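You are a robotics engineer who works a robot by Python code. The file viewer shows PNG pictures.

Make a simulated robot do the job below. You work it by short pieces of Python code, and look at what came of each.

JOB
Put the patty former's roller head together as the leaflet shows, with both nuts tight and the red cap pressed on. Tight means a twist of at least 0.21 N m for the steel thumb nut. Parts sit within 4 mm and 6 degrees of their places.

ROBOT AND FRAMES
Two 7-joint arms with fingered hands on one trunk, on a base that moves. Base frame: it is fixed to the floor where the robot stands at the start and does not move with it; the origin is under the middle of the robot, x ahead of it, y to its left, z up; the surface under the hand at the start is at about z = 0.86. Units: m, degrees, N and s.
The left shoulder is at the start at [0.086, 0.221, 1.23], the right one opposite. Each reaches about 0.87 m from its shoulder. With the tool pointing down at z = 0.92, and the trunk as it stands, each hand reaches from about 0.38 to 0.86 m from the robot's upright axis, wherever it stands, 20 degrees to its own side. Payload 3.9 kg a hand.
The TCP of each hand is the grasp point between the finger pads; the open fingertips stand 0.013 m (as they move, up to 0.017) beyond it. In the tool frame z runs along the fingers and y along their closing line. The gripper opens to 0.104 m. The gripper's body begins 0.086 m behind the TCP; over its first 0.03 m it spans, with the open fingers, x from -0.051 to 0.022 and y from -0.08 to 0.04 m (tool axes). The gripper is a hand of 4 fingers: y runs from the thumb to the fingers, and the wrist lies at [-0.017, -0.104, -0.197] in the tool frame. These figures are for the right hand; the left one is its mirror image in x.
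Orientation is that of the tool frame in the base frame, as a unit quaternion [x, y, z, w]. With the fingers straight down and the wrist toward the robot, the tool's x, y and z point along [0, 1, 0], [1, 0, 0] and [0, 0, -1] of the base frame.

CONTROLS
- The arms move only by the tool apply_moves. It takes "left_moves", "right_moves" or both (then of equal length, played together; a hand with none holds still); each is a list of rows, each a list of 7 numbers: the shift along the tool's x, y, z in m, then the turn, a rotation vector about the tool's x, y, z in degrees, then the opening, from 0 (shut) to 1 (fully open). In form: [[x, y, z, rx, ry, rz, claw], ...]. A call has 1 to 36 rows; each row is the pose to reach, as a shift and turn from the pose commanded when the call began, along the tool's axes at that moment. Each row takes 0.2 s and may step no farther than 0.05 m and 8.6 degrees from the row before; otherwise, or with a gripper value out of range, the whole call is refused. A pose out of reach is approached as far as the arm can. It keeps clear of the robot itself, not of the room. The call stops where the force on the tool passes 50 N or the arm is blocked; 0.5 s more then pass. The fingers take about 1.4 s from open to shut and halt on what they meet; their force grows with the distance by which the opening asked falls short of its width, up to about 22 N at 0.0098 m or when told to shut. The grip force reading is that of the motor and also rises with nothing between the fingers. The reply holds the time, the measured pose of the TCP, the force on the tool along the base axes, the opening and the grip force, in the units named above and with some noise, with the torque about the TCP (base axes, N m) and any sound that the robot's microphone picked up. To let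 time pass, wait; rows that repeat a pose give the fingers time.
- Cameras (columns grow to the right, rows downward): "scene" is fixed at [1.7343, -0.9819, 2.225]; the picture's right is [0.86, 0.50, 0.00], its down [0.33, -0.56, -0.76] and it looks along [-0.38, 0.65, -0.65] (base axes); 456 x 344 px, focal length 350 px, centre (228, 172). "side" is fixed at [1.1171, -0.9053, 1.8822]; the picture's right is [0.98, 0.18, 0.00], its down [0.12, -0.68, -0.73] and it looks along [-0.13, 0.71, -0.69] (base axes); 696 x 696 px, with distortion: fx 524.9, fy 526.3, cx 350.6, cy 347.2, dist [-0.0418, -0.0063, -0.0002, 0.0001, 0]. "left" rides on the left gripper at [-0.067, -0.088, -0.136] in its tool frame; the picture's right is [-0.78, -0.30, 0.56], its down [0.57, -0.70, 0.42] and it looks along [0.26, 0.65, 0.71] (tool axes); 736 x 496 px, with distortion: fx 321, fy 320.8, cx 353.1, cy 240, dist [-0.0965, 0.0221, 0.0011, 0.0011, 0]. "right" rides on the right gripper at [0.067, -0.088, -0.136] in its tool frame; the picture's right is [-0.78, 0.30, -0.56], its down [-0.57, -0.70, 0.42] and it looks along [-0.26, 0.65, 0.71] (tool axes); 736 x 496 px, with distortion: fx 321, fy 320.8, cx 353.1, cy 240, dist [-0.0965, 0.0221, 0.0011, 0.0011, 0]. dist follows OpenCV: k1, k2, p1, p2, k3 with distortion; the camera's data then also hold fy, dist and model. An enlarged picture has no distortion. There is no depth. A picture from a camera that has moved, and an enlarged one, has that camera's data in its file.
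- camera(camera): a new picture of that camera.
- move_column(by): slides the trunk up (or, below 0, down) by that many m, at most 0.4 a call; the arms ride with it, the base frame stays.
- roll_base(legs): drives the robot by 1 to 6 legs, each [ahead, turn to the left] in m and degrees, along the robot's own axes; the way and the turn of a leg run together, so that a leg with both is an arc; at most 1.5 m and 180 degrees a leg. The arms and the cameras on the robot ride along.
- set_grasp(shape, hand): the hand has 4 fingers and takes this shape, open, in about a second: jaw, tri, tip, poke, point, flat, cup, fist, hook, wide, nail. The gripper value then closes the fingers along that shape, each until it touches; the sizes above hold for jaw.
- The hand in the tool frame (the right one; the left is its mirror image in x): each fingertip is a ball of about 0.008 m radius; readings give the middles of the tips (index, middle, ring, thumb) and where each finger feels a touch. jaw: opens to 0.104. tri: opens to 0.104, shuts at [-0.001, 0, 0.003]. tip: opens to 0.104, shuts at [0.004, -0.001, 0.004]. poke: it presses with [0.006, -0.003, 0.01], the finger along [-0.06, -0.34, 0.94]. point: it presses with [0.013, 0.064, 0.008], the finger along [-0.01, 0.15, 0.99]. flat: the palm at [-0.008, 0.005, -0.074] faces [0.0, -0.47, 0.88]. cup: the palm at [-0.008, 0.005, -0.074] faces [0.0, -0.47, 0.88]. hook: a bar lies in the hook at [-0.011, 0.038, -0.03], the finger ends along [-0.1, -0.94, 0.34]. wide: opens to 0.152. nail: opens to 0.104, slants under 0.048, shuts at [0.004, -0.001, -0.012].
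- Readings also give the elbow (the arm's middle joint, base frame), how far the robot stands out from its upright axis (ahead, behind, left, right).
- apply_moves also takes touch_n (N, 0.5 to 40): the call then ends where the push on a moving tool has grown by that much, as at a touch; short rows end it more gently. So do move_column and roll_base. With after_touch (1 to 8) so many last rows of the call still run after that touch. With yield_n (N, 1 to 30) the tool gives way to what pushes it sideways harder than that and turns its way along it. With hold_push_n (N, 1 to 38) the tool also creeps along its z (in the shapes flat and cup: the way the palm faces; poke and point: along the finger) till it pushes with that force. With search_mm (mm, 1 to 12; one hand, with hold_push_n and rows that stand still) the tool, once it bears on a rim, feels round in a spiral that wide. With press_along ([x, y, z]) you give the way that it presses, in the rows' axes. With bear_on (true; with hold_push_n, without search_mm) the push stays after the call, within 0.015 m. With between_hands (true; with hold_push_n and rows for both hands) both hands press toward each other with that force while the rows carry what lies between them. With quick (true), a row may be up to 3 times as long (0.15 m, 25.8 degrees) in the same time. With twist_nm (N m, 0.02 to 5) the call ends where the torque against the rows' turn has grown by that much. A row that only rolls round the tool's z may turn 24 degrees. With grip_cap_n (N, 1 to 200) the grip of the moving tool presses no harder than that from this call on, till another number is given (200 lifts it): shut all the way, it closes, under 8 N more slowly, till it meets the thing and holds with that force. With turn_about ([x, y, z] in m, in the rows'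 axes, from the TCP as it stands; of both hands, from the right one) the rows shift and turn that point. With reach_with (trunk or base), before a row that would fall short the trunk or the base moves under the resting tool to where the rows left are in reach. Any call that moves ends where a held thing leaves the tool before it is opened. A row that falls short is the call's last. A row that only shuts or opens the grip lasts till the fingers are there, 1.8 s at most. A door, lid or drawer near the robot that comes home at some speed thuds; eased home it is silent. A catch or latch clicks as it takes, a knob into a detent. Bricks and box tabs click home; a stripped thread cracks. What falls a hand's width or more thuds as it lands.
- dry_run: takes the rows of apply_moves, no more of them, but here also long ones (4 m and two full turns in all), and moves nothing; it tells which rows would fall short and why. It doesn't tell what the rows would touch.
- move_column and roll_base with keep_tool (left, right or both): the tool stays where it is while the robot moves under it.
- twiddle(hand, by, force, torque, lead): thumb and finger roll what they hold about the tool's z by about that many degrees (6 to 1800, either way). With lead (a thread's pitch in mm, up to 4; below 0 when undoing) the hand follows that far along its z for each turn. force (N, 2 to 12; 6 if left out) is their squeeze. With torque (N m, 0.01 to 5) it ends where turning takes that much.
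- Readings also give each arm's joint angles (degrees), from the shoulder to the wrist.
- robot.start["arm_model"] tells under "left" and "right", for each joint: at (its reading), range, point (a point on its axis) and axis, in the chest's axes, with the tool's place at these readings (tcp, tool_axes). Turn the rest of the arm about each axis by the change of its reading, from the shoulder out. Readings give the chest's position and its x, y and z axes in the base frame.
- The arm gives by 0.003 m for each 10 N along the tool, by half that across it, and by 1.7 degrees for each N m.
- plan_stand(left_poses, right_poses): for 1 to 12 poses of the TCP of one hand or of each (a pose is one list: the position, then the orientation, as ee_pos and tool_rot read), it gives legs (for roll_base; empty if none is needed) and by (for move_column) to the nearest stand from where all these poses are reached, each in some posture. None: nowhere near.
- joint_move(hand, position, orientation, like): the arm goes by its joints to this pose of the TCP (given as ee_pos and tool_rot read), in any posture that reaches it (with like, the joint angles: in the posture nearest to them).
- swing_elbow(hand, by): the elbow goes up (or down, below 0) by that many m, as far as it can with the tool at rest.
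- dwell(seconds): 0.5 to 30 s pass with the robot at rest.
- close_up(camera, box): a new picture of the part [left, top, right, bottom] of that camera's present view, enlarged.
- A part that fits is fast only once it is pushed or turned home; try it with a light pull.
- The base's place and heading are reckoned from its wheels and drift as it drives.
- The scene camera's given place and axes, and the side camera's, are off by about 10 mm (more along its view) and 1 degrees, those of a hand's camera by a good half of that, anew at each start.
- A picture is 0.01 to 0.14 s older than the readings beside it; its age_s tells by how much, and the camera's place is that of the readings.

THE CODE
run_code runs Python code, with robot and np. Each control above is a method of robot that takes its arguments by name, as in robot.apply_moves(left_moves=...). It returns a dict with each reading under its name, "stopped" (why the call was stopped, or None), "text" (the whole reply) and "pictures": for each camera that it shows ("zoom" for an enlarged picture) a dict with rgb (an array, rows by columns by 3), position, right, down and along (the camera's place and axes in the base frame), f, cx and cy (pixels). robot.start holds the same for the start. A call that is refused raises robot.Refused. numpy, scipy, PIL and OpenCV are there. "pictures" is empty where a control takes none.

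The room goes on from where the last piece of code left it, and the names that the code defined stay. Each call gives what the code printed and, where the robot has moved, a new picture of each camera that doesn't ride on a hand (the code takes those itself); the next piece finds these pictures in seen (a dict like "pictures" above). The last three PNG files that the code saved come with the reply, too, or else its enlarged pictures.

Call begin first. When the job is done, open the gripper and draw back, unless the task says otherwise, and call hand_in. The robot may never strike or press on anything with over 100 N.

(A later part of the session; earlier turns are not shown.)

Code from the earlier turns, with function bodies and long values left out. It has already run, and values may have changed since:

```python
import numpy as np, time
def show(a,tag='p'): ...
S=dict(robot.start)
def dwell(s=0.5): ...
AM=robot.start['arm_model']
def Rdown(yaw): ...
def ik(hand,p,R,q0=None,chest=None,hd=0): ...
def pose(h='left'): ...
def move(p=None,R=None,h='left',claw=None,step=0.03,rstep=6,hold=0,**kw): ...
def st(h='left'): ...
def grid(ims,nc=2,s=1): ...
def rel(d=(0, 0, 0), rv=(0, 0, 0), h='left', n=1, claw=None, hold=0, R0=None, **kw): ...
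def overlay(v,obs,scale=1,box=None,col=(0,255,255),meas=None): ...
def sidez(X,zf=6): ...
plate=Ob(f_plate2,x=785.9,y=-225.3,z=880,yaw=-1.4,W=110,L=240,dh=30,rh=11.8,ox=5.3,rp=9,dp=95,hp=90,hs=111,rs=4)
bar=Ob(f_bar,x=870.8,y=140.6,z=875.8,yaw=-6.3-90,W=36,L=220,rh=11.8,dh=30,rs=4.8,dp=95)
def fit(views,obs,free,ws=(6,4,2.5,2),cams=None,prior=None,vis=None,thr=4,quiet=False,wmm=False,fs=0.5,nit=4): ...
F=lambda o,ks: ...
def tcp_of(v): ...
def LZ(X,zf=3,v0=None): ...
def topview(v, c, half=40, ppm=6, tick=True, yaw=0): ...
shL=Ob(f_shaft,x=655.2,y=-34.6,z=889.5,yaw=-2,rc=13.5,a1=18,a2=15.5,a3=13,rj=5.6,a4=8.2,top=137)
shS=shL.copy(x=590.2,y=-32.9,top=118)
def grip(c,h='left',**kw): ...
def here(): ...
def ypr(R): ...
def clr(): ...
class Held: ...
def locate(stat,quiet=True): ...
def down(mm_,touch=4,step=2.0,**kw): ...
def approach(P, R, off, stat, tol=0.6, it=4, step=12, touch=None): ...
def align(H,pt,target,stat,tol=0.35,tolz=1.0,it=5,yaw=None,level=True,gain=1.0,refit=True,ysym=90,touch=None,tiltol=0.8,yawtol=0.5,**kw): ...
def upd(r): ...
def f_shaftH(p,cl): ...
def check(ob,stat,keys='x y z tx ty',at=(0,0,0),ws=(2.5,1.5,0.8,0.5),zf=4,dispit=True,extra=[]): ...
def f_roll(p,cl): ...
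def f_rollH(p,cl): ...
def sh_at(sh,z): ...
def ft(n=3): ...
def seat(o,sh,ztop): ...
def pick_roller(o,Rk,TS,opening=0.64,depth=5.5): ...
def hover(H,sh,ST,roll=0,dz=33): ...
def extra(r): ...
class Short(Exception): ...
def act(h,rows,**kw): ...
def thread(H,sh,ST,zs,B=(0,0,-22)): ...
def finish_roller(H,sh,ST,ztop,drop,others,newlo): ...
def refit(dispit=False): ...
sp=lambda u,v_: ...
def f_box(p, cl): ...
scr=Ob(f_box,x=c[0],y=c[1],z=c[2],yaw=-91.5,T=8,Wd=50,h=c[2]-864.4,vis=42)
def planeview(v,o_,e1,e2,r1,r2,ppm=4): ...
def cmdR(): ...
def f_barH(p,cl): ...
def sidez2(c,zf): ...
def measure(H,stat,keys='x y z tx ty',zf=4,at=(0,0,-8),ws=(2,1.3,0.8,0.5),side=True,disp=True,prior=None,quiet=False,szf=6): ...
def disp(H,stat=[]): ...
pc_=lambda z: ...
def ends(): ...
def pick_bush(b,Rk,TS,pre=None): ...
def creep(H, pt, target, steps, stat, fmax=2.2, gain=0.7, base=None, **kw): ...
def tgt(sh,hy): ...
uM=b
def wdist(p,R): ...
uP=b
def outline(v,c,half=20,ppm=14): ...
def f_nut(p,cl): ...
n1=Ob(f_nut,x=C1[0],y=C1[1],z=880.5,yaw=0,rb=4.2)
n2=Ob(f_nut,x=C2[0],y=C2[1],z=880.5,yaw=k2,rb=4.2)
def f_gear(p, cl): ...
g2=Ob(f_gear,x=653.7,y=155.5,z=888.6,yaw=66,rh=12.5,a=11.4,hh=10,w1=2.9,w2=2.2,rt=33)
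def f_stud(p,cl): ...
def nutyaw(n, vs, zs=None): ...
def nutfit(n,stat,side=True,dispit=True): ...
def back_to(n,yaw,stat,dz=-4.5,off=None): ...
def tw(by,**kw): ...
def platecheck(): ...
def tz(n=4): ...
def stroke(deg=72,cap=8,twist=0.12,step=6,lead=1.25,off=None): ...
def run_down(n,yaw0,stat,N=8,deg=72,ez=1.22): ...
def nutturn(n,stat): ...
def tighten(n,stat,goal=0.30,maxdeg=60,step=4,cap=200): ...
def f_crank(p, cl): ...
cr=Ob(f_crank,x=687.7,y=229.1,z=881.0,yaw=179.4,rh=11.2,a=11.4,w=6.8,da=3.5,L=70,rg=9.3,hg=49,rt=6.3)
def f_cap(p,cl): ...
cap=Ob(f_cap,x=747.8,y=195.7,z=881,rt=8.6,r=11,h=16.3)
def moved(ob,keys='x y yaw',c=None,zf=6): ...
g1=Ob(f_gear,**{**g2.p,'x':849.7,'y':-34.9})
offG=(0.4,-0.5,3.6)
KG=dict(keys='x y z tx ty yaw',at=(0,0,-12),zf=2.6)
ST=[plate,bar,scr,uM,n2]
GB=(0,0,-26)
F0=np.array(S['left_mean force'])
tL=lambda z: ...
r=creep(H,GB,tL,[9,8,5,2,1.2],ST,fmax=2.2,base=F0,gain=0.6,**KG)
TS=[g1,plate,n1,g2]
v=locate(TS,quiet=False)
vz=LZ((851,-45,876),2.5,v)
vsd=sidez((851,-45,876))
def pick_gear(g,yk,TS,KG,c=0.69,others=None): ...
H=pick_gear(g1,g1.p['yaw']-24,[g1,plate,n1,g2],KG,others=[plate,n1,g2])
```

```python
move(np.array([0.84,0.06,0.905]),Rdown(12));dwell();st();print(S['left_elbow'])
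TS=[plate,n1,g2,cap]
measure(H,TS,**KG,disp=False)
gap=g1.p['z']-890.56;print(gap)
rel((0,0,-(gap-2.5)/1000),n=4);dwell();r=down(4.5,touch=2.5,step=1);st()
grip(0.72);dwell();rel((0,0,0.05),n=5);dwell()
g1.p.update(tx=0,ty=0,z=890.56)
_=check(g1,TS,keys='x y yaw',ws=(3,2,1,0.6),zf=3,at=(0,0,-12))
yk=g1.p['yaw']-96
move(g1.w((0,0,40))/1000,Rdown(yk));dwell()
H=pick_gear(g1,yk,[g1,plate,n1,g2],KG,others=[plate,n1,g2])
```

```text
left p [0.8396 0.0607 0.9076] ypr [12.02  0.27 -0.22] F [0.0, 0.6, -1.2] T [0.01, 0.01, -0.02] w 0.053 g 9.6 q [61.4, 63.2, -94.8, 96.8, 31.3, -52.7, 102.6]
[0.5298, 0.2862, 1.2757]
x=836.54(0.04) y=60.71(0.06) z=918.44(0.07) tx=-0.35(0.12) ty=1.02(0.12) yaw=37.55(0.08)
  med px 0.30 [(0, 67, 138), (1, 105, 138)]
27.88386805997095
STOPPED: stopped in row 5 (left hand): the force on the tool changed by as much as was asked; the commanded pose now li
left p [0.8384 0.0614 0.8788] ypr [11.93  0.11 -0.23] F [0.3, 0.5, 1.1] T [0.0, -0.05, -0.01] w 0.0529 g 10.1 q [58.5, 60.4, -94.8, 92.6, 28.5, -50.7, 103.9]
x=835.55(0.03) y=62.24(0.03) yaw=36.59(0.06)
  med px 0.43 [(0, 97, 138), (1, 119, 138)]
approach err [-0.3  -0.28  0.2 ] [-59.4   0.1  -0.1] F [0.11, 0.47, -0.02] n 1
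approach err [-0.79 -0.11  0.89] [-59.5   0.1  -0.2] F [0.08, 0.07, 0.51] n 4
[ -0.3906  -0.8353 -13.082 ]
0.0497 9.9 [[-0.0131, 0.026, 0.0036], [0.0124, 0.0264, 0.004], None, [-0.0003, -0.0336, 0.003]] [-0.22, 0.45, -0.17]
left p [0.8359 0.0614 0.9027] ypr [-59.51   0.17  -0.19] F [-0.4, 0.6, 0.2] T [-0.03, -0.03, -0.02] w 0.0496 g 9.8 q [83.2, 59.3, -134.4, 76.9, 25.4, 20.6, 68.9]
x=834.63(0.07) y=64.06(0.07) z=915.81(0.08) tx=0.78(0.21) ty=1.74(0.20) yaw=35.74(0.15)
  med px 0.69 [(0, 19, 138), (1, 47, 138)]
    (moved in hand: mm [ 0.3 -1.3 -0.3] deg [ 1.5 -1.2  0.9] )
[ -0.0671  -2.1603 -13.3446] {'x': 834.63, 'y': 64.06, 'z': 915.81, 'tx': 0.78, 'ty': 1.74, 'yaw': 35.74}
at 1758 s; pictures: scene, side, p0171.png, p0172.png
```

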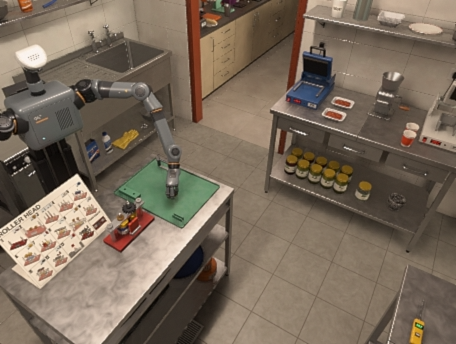

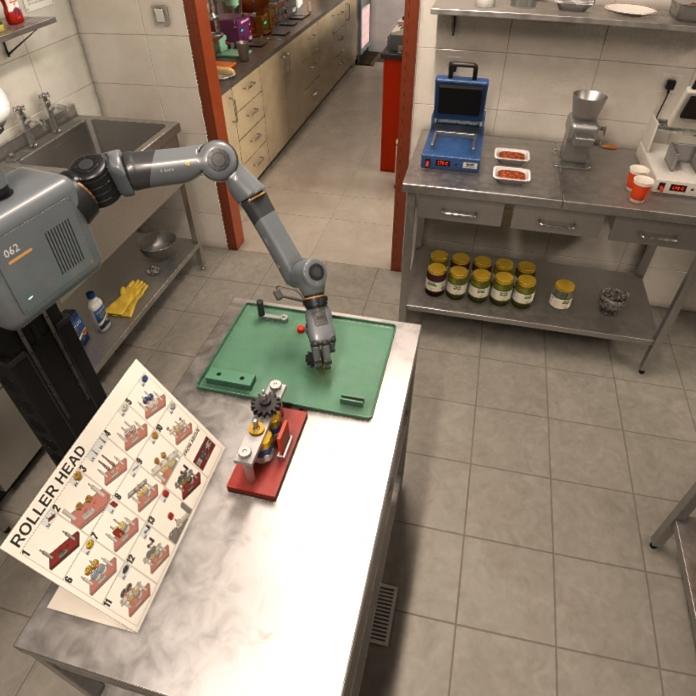

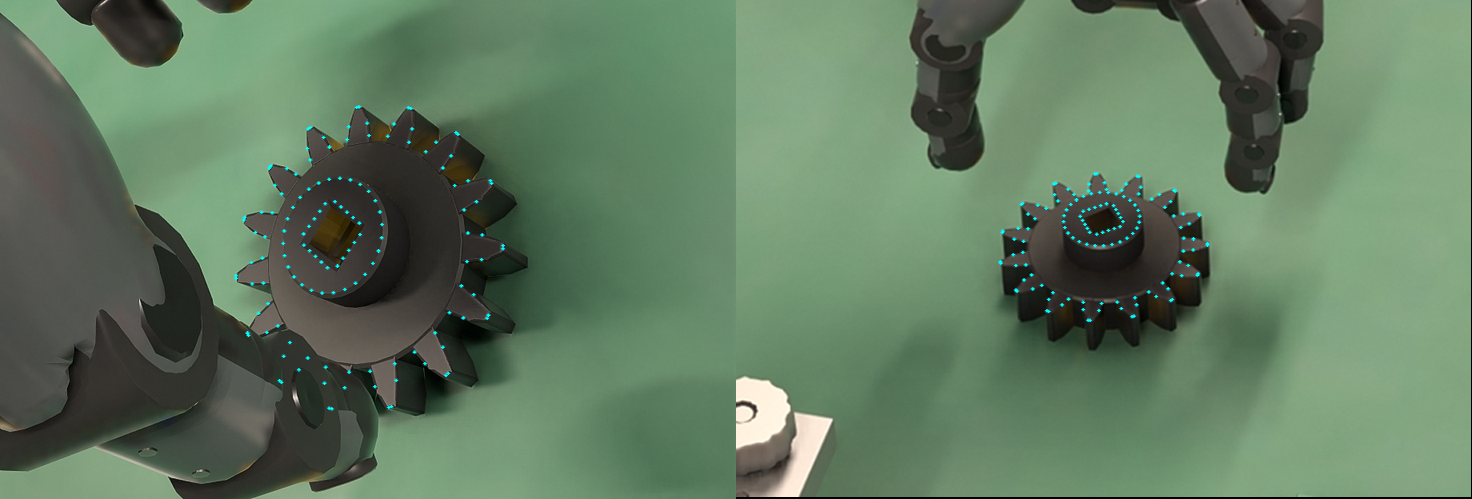

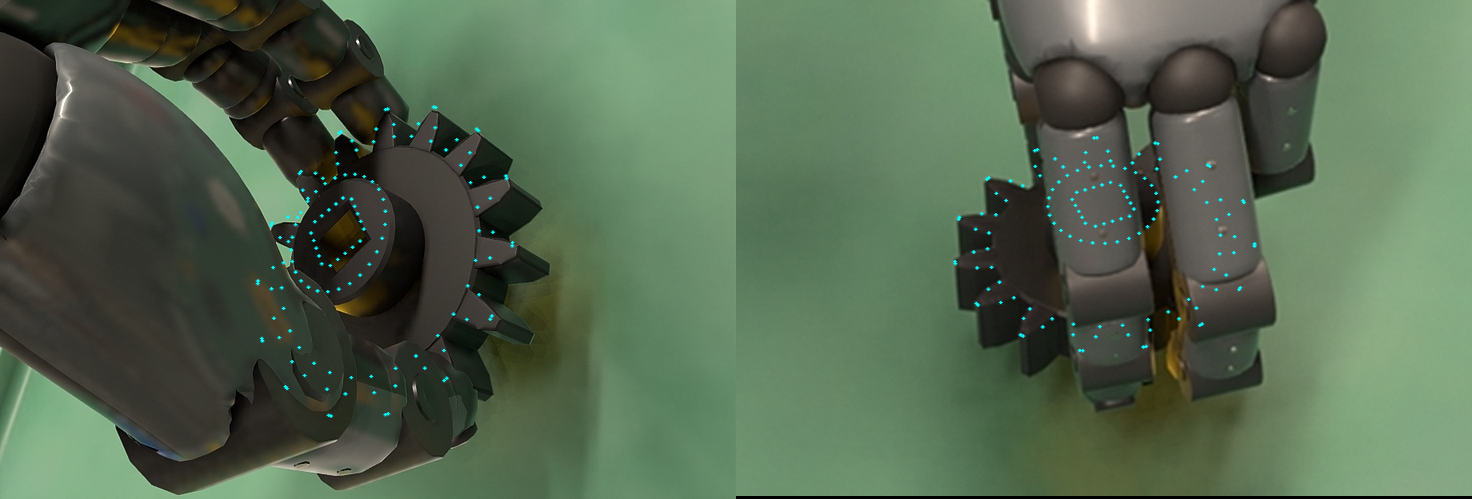

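```python
H.d[1]-=2.0;H.d[0]-=0.3
measure(H,[plate,n1,g2],**KG,ws=(3,2,1.3,0.8),disp=False,side=False,prior=dict(x=2,y=2,z=0.7,tx=1,ty=1,yaw=4));measure(H,[plate,n1,g2],**KG,disp=False)
move(np.array([0.82,0.05,1.0]),Rdown(-45));st()
move(np.array([0.80,-0.03,1.09]),Rdown(-20));st()
move(np.array([0.787,-0.19,1.095]),Rdown(-7.5));st()
move(np.array([0.787,-0.254,1.09]),Rdown(-7.5));dwell();st();clr()
ST=[plate,bar,scr,n1,n2,g2]
measure(H,ST,**KG,disp=False);measure(H,ST,**KG);print(H.d,g1.p)
```

```text
x=833.64(0.20) y=65.68(0.11) z=915.74(0.27) tx=-0.66(0.19) ty=0.98(0.20) yaw=36.13(0.11)
  med px 0.40 [(0, 74, 138)]
    (moved in hand: mm [0.3 0.1 0.1] deg [-1.6 -0.1 -0.4] )
x=834.06(0.05) y=65.48(0.04) z=915.18(0.06) tx=-0.60(0.13) ty=0.66(0.11) yaw=36.17(0.07)
  med px 0.36 [(0, 72, 138), (1, 55, 138)]
    (moved in hand: mm [0.3 0.4 0.5] deg [-0.1  0.3 -0. ] )
left p [0.8203 0.0516 0.9977] ypr [-45.23  -0.19   0.17] F [0.1, 0.6, -0.8] T [0.02, -0.01, 0.01] w 0.0496 g 9.9 q [103.7, 69.3, -144.0, 98.5, 24.5, 5.7, 83.1]
left p [ 0.7981 -0.0313  1.092 ] ypr [-19.95   0.13  -0.19] F [0.1, 0.2, -0.9] T [0.02, 0.02, 0.02] w 0.0498 g 10.3 q [114.7, 70.0, -131.1, 117.9, 54.9, -32.6, 83.3]
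left p [ 0.7891 -0.1888  1.0959] ypr [-7.38 -0.15  0.17] F [-0.3, -0.2, 0.0] T [-0.01, -0.02, 0.02] w 0.0498 g 9.4 q [110.6, 43.6, -115.8, 105.4, 63.9, -52.4, 102.1]
left p [ 0.788  -0.2531  1.0899] ypr [-7.46  0.23 -0.26] F [-0.3, 0.4, -0.5] T [0.02, 0.02, 0.0] w 0.0496 g 9.0 q [110.0, 31.9, -113.3, 94.7, 69.2, -53.4, 101.6]
leaflet 0.223 0.223 0.189 shafts 0.308 0.314 0.315 elbow [0.57 0.08 1.44]
x=784.79(0.04) y=-251.60(0.04) z=1102.36(0.05) tx=-1.14(0.11) ty=0.05(0.10) yaw=88.25(0.07)
  med px 0.46 [(0, 72, 138), (1, 80, 138)]
x=784.79(0.03) y=-251.61(0.04) z=1102.35(0.05) tx=-1.26(0.11) ty=-0.02(0.10) yaw=88.22(0.07)
  med px 0.43 [(0, 76, 138), (1, 82, 138)]
[  0.0991  -3.6059 -12.9812] {'yaw': 88.22017882957805, 'tx': -1.2574263201895273, 'ty': -0.02281331998462735, 'x': 784.7857998601866, 'y': -251.61423332251292, 'z': 1102.35423907443, 'rh': 12.137909519177473, 'a': 11.448065059929515, 'hh': 12.043274818894684, 'w1': 3.0057179139302903, 'w2': 2.409898574902465, 'rt': 33.34176473066586}
at 1765 s; pictures: scene, side, p0173.png
```

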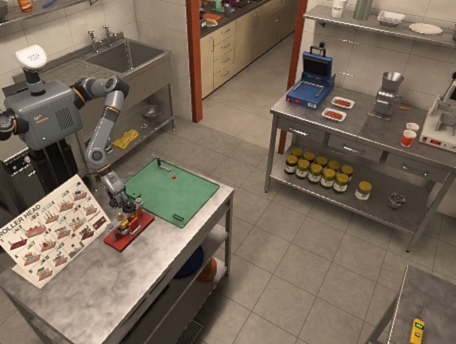

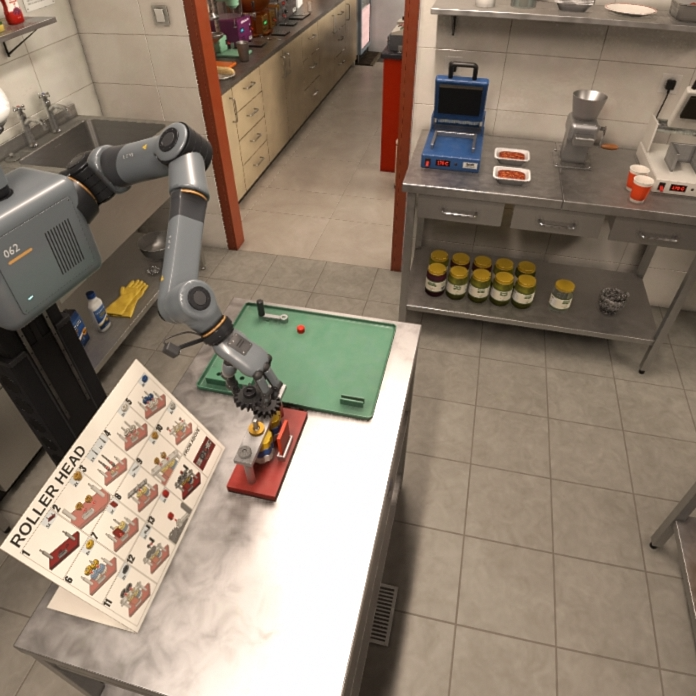

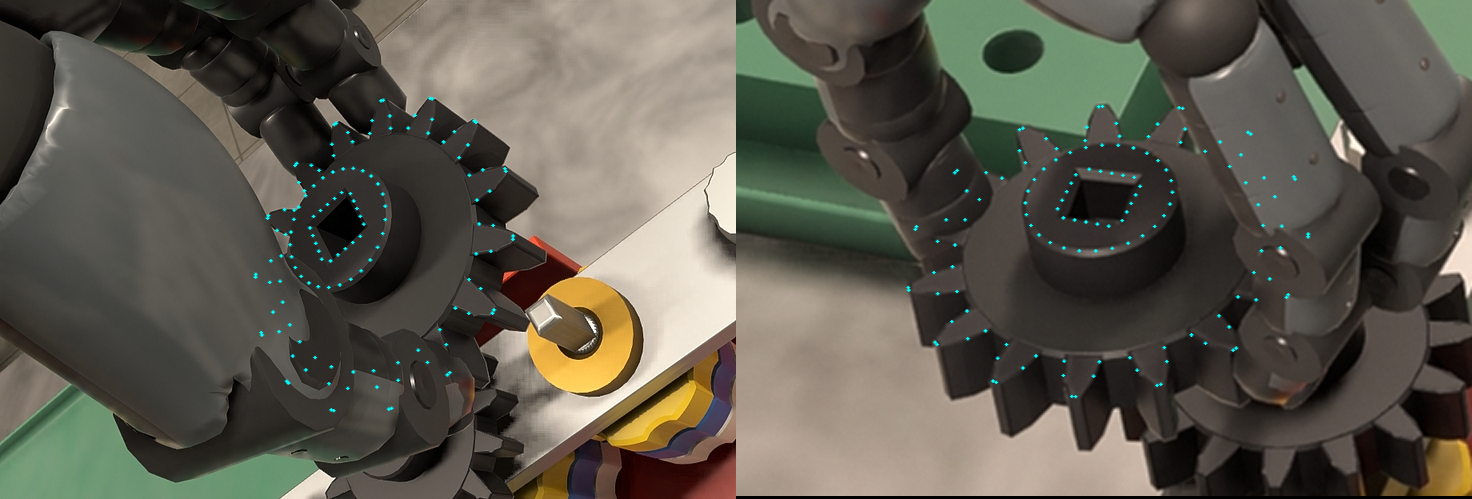

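```python
upd(robot.swing_elbow(hand='left',by=-0.08));dwell()
measure(H,ST,**KG,disp=False,quiet=True)
c=np.array([786,-254,1005.]);vs=[LZ(c,5,H.v),sidez(c)]
fit(vs[:1],[shS],F(shS,'x y yaw'),ws=(0.8,0.5,0.4),wmm=True,fs=0.7,prior=dict(x=0.15,y=0.15,yaw=1))
show(grid([overlay(vs[0],[shS]),overlay(vs[1],[shS],2,(164,224,532,473))],2))
e=align(H,GB,sh_at(shS,1030),ST,tol=1.0,tolz=2,it=2,gain=1.0,tiltol=0.7,yaw=87.4,yawtol=0.6,**KG)
e=align(H,GB,sh_at(shS,1016),ST,tol=0.45,tolz=0.8,it=5,gain=0.85,tiltol=1.2,yaw=87.4,yawtol=1.0,**KG)
disp(H,[shS,g2]);print(g1.p)
```

```text
x=785.25(0.13) y=-254.62(0.07) yaw=90.22(0.36)
  med px 0.17 [(0, 18, 27)]
  0 err [  0.34  -2.53 -46.16] rot [ 1.26 -0.16 -0.78] F [0.24, 0.29, -0.39]
  1 err [-0.04  1.6   0.69] rot [-0.28  0.16  0.22] F [-0.05, -0.1, -0.4]
  2 err [0.36 0.5  0.74] rot [-0.15  0.29  0.28] F [0.34, -0.44, -0.34]
  0 err [  0.4    0.49 -13.24] rot [-0.16  0.29  0.26] F [0.34, -0.44, -0.34]
  1 err [ 0.79 -0.49 -2.51] rot [-0.13  0.33  0.35] F [-0.11, 0.02, -0.41]
  2 err [ 0.19  0.56 -0.12] rot [-0.17  0.32  0.33] F [0.22, -0.28, -0.62]
  3 err [ 0.11  0.63 -0.28] rot [-0.24  0.28  0.33] F [0.12, 0.07, -0.65]
  4 err [-1.02  0.34  0.27] rot [-0.07  0.34  0.38] F [-0.02, 0.1, -0.65]
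  5 err [ 0.51 -0.69 -0.17] rot [-0.18  0.31  0.31] F [0.29, 0.28, -0.78]
{'yaw': 87.09292286991783, 'tx': 0.17556652923592714, 'ty': -0.3062155778834306, 'x': 784.6797979365693, 'y': -253.95930327337837, 'z': 1042.1680346537867, 'rh': 12.137909519177473, 'a': 11.448065059929515, 'hh': 12.043274818894684, 'w1': 3.0057179139302903, 'w2': 2.409898574902465, 'rt': 33.34176473066586}
at 1775 s; pictures: scene, side, p0174.png, p0175.png
```

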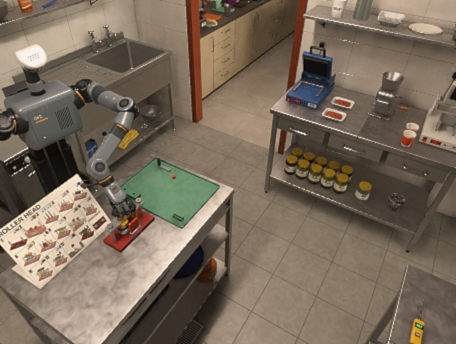

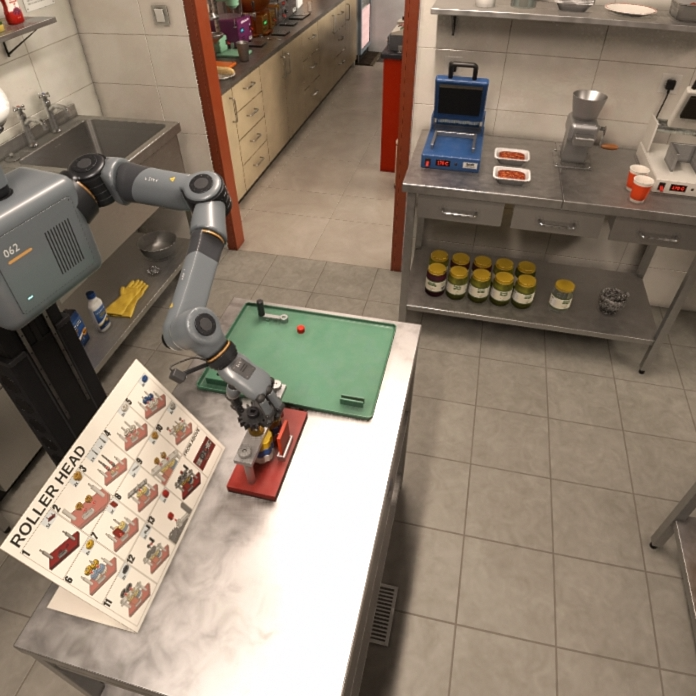

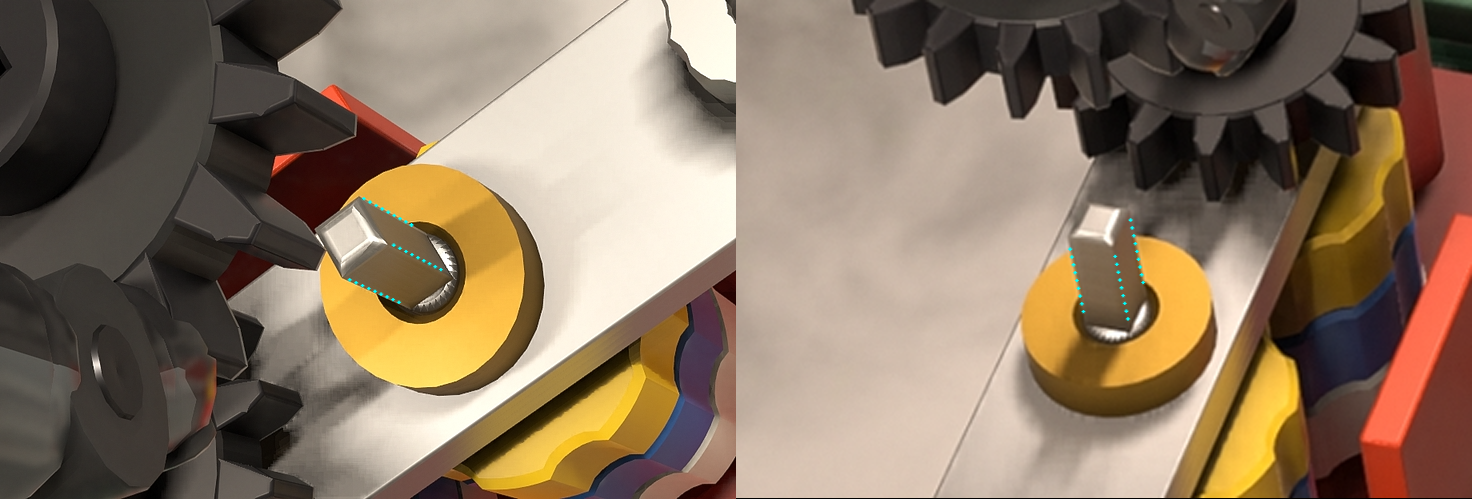

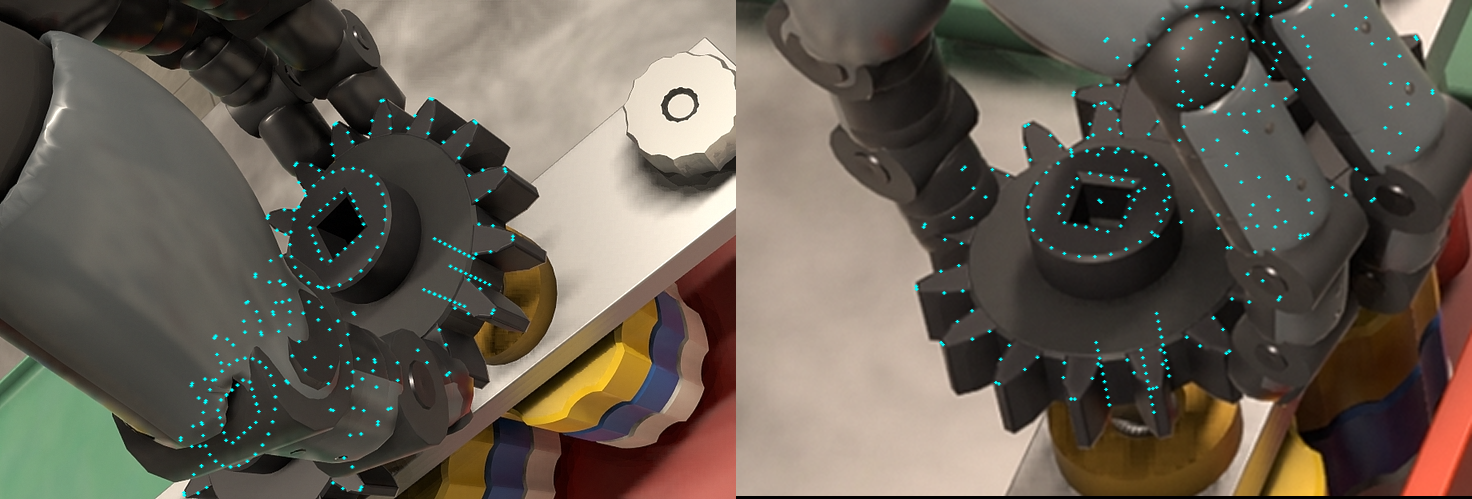

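```python
dwell(1.0);F0=np.array(S['left_mean force'])
tS=lambda z: sh_at(shS,z)[:2]
r=creep(H,GB,tS,[2,1.5,1.5,2,3,3.5],ST,fmax=2.2,base=F0,gain=0.6,**KG);print(r)
if r: r=creep(H,GB,tS,[1.5,1.5,1.5,3],ST,fmax=2.0,base=F0,gain=0.6,**KG);print(r)
disp(H,[]);st()
```

```text
z 1013.8 off [-0.57  0.39] tilt [ 0.3 -0.2] yaw 87.1 dF [-0.1  0.3  0.3]
  z 1012.4 off [0.44 0.66] tilt [ 0.3 -0.2] yaw 87.1 dF [ 0.1  0.2 -0.1]
  z 1011.1 off [-0.7   0.82] tilt [ 0.2 -0.2] yaw 87.0 dF [0.5 0.4 0.1]
  z 1010.0 off [-0.1  -0.11] tilt [ 0.5 -0.2] yaw 87.1 dF [-0.2  0.7  0.6]
  z 1007.1 off [ 0.41 -0.68] tilt [ 0.4 -0.2] yaw 87.0 dF [-1.2  0.9  0.9]
  z 1003.4 off [ 0.34 -0.61] tilt [ 0.4 -0.3] yaw 87.0 dF [-0.1  0.9  1. ]
True
  z 1001.6 off [-0.26 -0.95] tilt [ 0.5 -0.2] yaw 87.0 dF [0.2 0.4 0.1]
  z 1000.2 off [ 0.09 -0.1 ] tilt [ 0.4 -0.2] yaw 87.0 dF [-0.2  0.5  0.4]
  z 998.9 off [-0.86  0.03] tilt [ 0.3 -0.1] yaw 87.0 dF [0.9 0.2 0.5]
  z 995.2 off [0.05 0.71] tilt [ 0.  -0.3] yaw 86.9 dF [-0.6 -0.4  0.6]
True
left p [ 0.7881 -0.2542  1.0088] ypr [-8.6   0.09  1.13] F [-1.0, -1.8, -0.4] T [0.0, 0.01, -0.01] w 0.0491 g 9.9 q [86.3, 29.3, -98.0, 88.0, 49.9, -63.6, 96.0]
at 1787 s; pictures: scene, side, p0176.png
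```

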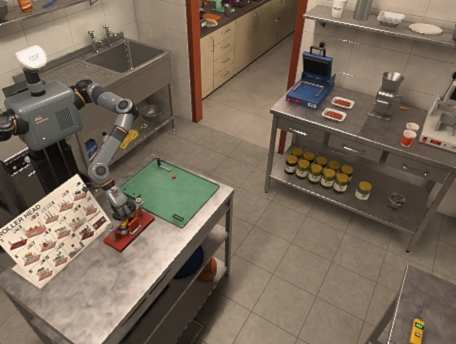

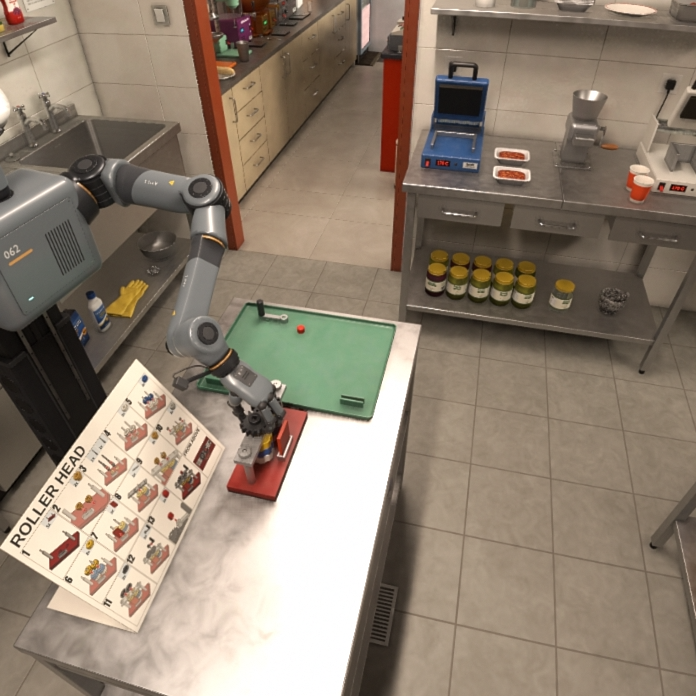

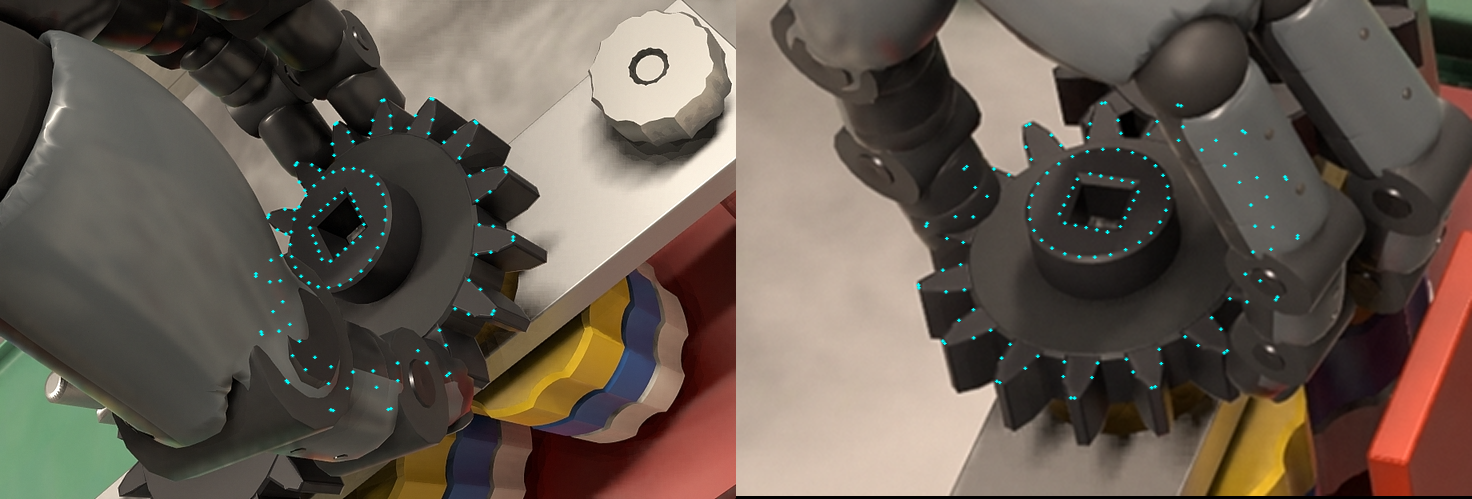

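```python
r=creep(H,GB,tS,[4,2.5,1.5],ST,fmax=2.2,base=F0,gain=0.6,**KG);print(r);st()
if g1.w(GB)[2]<988.5:
    grip(0.70);dwell();rel((0,0,0.09),n=8);dwell()
    move(np.array([0.80,-0.20,1.095]),Rdown(-2));dwell()
    ST2=[plate,bar,scr,n1,n2]
    v=locate(ST2);c=np.array([786,-225,1005.]);vs=[LZ(c,3,v),sidez(c)]
    for g in (g1,g2): fit(vs,[g],F(g,'x y z tx ty yaw'),ws=(1.5,1,0.6,0.4),wmm=True,fs=0.7)
    fit(vs,[shL],F(shL,'x y yaw'),ws=(0.8,0.5,0.4),wmm=True,fs=0.7)
    show(grid([overlay(vs[0],[g1,g2]),overlay(vs[1],[g1,g2],1.4,(85,170,610,525))],2))
    show(topview(vs[0],(786,-225,1000.6),70,6))
```

```text
z 991.4 off [0.27 0.36] tilt [ 0.1 -0.3] yaw 86.9 dF [-0.3  0.1  0.1]
  z 988.4 off [0.   0.48] tilt [ 0.1 -0.2] yaw 86.9 dF [ 0.1 -0.2  0.4]
  z 987.1 off [0.07 0.3 ] tilt [ 0.3 -0.2] yaw 86.9 dF [-0.4  0.2  0.5]
True
left p [ 0.7892 -0.2543  1.0011] ypr [-8.44  0.17  1.21] F [-0.3, -1.1, 0.3] T [0.05, -0.01, 0.0] w 0.0488 g 10.1 q [85.5, 28.7, -98.3, 87.1, 49.1, -63.2, 96.3]
x=785.48(0.03) y=-254.98(0.03) z=1012.79(0.05) tx=0.00(0.11) ty=-0.02(0.12) yaw=85.85(0.05)
  med px 0.40 [(0, 115, 138), (1, 117, 138)]
x=787.36(0.03) y=-194.74(0.04) z=1012.71(0.06) tx=0.09(0.11) ty=0.09(0.12) yaw=89.93(0.06)
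  med px 0.34 [(0, 108, 138), (1, 113, 138)]
x=786.93(0.10) y=-194.55(0.10) yaw=88.89(0.93)
  med px 0.44 [(0, 11, 27), (1, 7, 27)]
at 1796 s; pictures: scene, side, p0177.png, p0178.png
```

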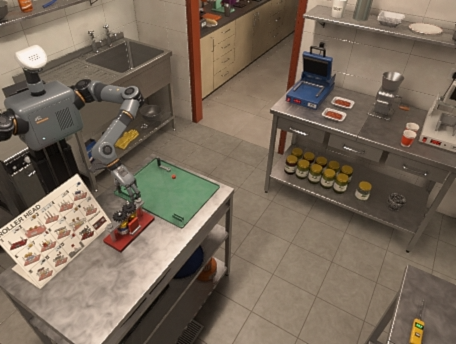

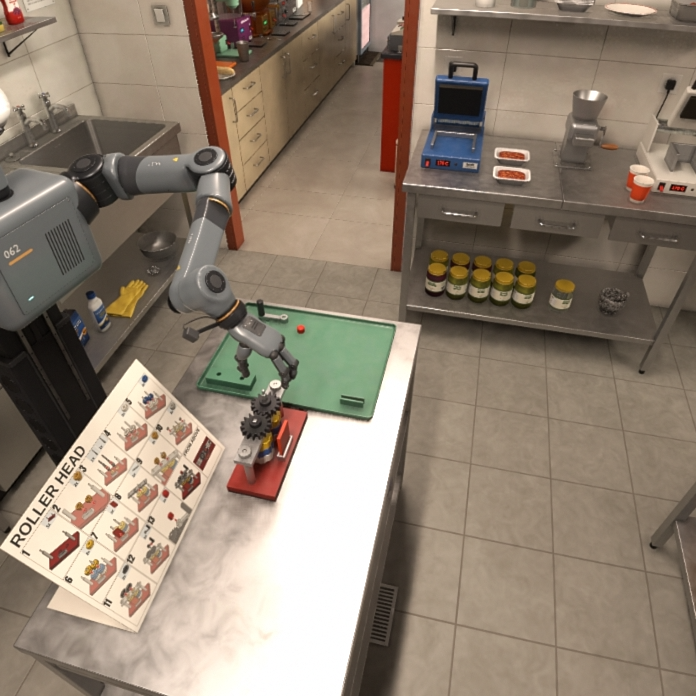

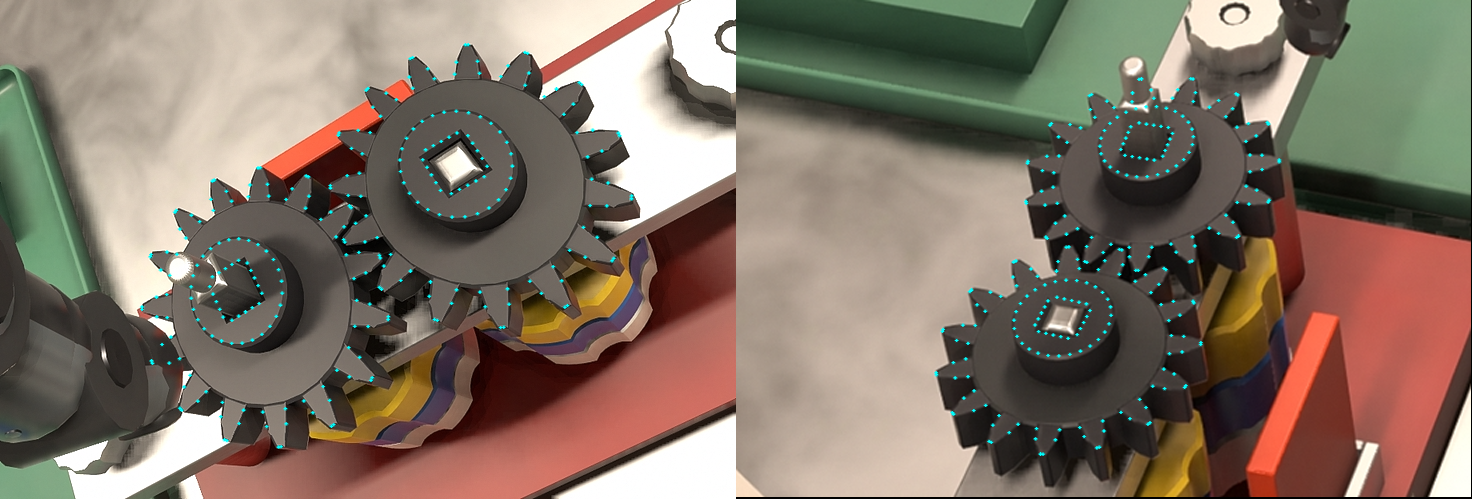

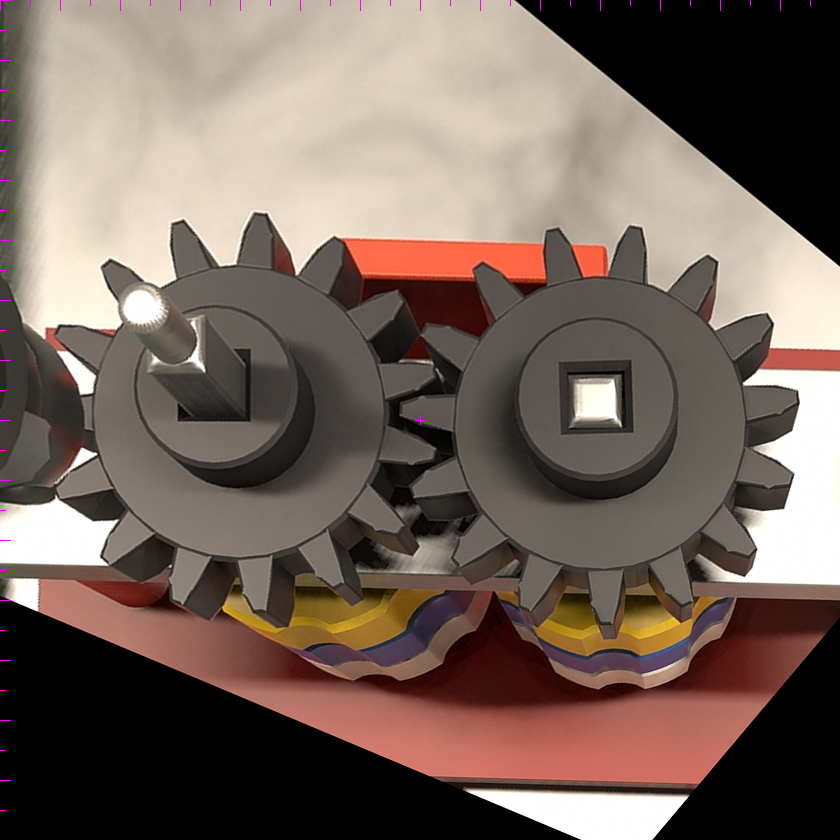

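```python
hp=cr.w((70,0,22));print(hp)
ch=np.array(S['chest position'])
for dz in (0,0.08,0.12):
  for yw in (0,15,30,45):
    out=[]
    for z in (0.908,0.96):
        p=np.array([hp[0]/1000,hp[1]/1000,z]);q,e=ik('left',p,Rdown(yw),q0=np.array([44,100,-90,125,0,-40,100.]),chest=ch+[0,0,dz],hd=-11.2)
        out.append((round(wdist(p-[0,0,dz],Rdown(yw)),3),round(e,1),q.round(0)))
    print(dz,yw,out)
print(AM['left']['range'])
for yw in (-45,-60,-75):
    q,e=ik('left',np.array([0.789,-0.125,1.057]),Rdown(yw),q0=np.array([77,58,-96,102,64,-27,33.]),chest=ch+[0,0,0.1],hd=-11.2);print(yw,e,q.round(0))
```

```text
[617.5723 230.847  904.2599]
0 0 [(np.float64(0.331), np.float64(0.0), array([ 33., 108., -96., 126., -20., -30., 125.])), (np.float64(0.3), np.float64(0.0), array([ 40., 117., -99., 134., -11., -27., 117.]))]
0 15 [(np.float64(0.32), np.float64(0.0), array([ 34., 105., -96., 131.,  -7., -44., 127.])), (np.float64(0.288), np.float64(0.0), array([ 39., 115., -97., 139.,  -1., -42., 121.]))]
0 30 [(np.float64(0.317), np.float64(0.0), array([ 35., 102., -95., 133.,   3., -57., 132.])), (np.float64(0.285), np.float64(0.0), array([ 14., 111., -67., 141.,  12., -56., 127.]))]
0 45 [(np.float64(0.322), np.float64(0.0), array([ 36.,  97., -93., 134.,  14., -69., 139.])), (np.float64(0.29), np.float64(0.0), array([  2., 103., -50., 141.,  22., -72., 131.]))]
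0.08 0 [(np.float64(0.387), np.float64(0.0), array([ 23.,  94., -91., 112., -27., -31., 131.])), (np.float64(0.35), np.float64(0.0), array([ 29., 103., -94., 121., -23., -31., 128.]))]
0.08 15 [(np.float64(0.379), np.float64(0.0), array([ 26.,  91., -93., 117., -14., -45., 132.])), (np.float64(0.34), np.float64(0.0), array([ 31., 100., -95., 126., -10., -44., 129.]))]
0.08 30 [(np.float64(0.376), np.float64(0.0), array([ 27.,  88., -93., 119.,  -3., -57., 137.])), (np.float64(0.337), np.float64(0.0), array([ 32.,  97., -94., 129.,   1., -57., 134.]))]
0.08 45 [(np.float64(0.38), np.float64(0.0), array([ 29.,  85., -91., 120.,   8., -67., 143.])), (np.float64(0.341), np.float64(0.0), array([ 33.,  93., -92., 130.,  12., -69., 140.]))]
0.12 0 [(np.float64(0.419), np.float64(0.0), array([ 19.,  86., -88., 104., -31., -31., 133.])), (np.float64(0.378), np.float64(0.0), array([ 24.,  96., -91., 114., -26., -31., 131.]))]
0.12 15 [(np.float64(0.41), np.float64(0.0), array([ 22.,  84., -92., 109., -17., -44., 134.])), (np.float64(0.369), np.float64(0.0), array([ 27.,  93., -94., 119., -13., -45., 132.]))]
0.12 30 [(np.float64(0.408), np.float64(0.0), array([ 24.,  82., -92., 111.,  -6., -55., 138.])), (np.float64(0.367), np.float64(0.0), array([ 28.,  90., -93., 122.,  -2., -57., 136.]))]
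0.12 45 [(np.float64(0.411), np.float64(0.0), array([ 25.,  78., -91., 113.,   5., -66., 144.])), (np.float64(0.37), np.float64(0.0), array([ 30.,  86., -92., 123.,   8., -68., 142.]))]
[[-66.0, 170.0], [-23.0, 147.0], [-147.0, 147.0], [2.0, 144.0], [-164.0, 164.0], [-115.0, 115.0], [-172.0, 172.0]]
-45 0.00010644820513196443 [ 69.  55. -92. 101.  47. -34.  51.]
-60 7.393460313142943e-05 [ 76.  55. -99.  98.  70. -24.  23.]
-75 0.0002897350259011034 [ 69.  53. -84.  92.  93. -34. -16.]
at 1796 s; pictures: none, as the robot has not moved
```

```python
grip(0.33)
r=upd(robot.move_column(by=0.10));st();print(S['chest position'],S['trunk travel left (down, up)'] if 'trunk travel left (down, up)' in S else '')
move(np.array([0.78,0.02,1.12]),Rdown(0));st()
move(np.array([0.69,0.19,1.02]),Rdown(15));st()
Rk=Rdown(25)
move(np.array([0.622,0.231,0.97]),Rk);dwell();st();print(S['left_elbow'],wdist(*pose()))
TS=[cr,cap]
v=locate(TS,quiet=False);print(tcp_of(v)[0],ypr(tcp_of(v)[1]))
show(grid([overlay(v,TS),sidez((640,230,920))['rgb'][100:596]],2))
```

```text
left p [ 0.8016 -0.2003  1.192 ] ypr [-1.78  0.08 -0.08] F [0.6, -0.6, 0.9] T [0.01, -0.02, 0.04] w 0.0351 g 0.1 q [90.3, 42.2, -92.2, 99.1, 55.7, -70.7, 95.8]
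[0.1693, -0.0835, 1.4116] [-0.864, 0.076]
left p [0.7813 0.0181 1.1212] ypr [0. 0. 0.] F [0.0, -0.3, 0.5] T [0.01, 0.03, 0.0] w 0.0351 g 0.1 q [75.3, 76.7, -98.4, 121.0, 37.3, -56.7, 95.6]
left p [0.6916 0.1933 1.0176] ypr [14.86 -0.16 -0.02] F [0.2, 0.3, 0.3] T [-0.01, -0.01, 0.01] w 0.0351 g 0.0 q [54.5, 95.6, -105.9, 125.1, 8.1, -47.3, 118.4]
left p [0.6206 0.2304 0.9715] ypr [24.65  0.03  0.25] F [-0.9, -0.2, -0.6] T [0.0, -0.03, -0.02] w 0.0351 g 0.0 q [47.4, 96.5, -112.3, 126.0, -4.2, -52.3, 135.9]
[0.4042, 0.3866, 1.4366] 0.34460935116756575

  cam 0 [-0.3  -0.22  0.11 -0.02  0.02 -0.03]
  med px 0.26 [(0, 80, 100), (0, 37, 42)]
[620.6943 231.6357 971.4678] [24.7679  0.0252  0.194 ]
at 1807 s; pictures: scene, side, p0179.png
```

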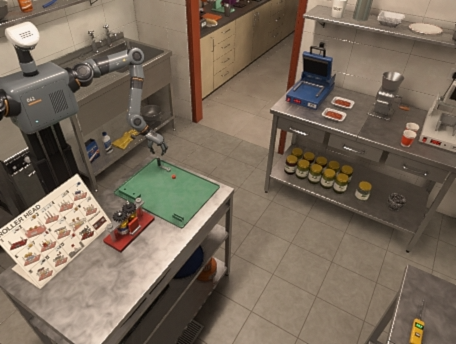

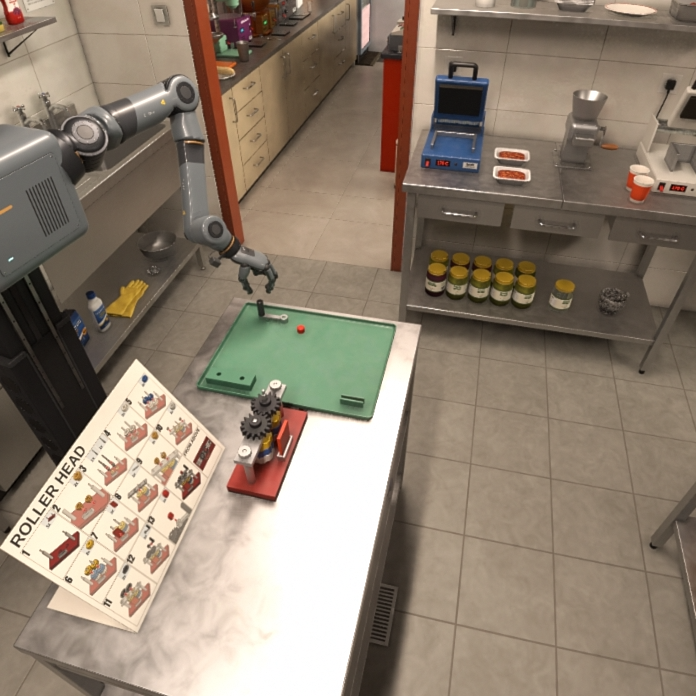

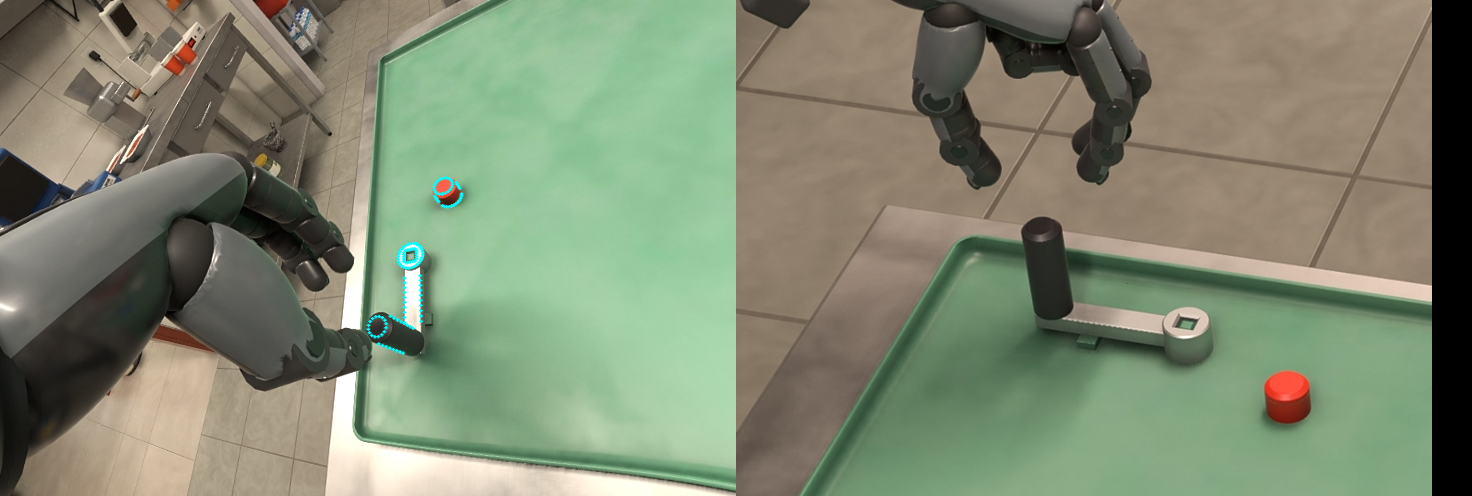

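```python
offC=(0.8,0.3,3.6)
approach(cr.w((70,0,56)),Rk,offC,TS,tol=1.0,it=3,step=10)
t,Rt=approach(cr.w((70,0,22)),Rk,offC,TS,tol=0.6,it=5,step=6,touch=3.5)
H=Held(cr,t,Rt);print(H.d)
print(tz(2))
grip(0.0,grip_cap_n=6);print(tz(3),S['left_gripper_width'],S['left_grasp_force'],S.get('left_touch'))
KC=dict(keys='x y z tx ty yaw',at=(25,0,5),zf=2.6,szf=6)
measure(H,[cap],**KC);print(cr.p)
```

```text
approach err [-0.52 -0.08 -0.61] [24.7  0.  -0.2] F [0.51, -0.09, 0.34] n 3
approach err [0.25 0.68 0.21] [24.8  0.  -0.2] F [-0.51, 0.21, -0.37] n 5
[-29.4192  63.7021  25.3544]
(array([-0.005,  0.02 ,  0.01 ]), array([ 0.04, -0.36,  0.14]))
(array([-0.013, -0.003,  0.   ]), array([-0.09, -0.25,  0.26])) 0.0101 6.0 [[-0.0031, 0.0063, 0.0036], [0.0082, 0.0071, 0.0035], None, [-0.0007, -0.0103, 0.0034]]
x=687.21(0.05) y=229.66(0.07) z=882.87(0.07) tx=0.56(0.16) ty=-0.25(0.07) yaw=179.89(0.10)
  med px 0.32 [(0, 69, 100), (1, 77, 100)]
    (moved in hand: mm [ 0.7 -0.6 -0.6] deg [-0.4  0.6 -1.1] )
{'yaw': 179.8862922084939, 'tx': 0.5574834420681946, 'ty': -0.25433357587459154, 'x': 687.2091726989657, 'y': 229.65561013307436, 'z': 882.8679065770136, 'rh': 11.162368187681896, 'a': 11.40707981369779, 'w': 6.901893218928564, 'da': 4.082439453503022, 'L': 70.0432261467655, 'rg': 9.529603308374584, 'hg': 48.41564373953722, 'rt': 6.4197937279053665}
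at 1821 s; pictures: scene, side, p0180.png
```

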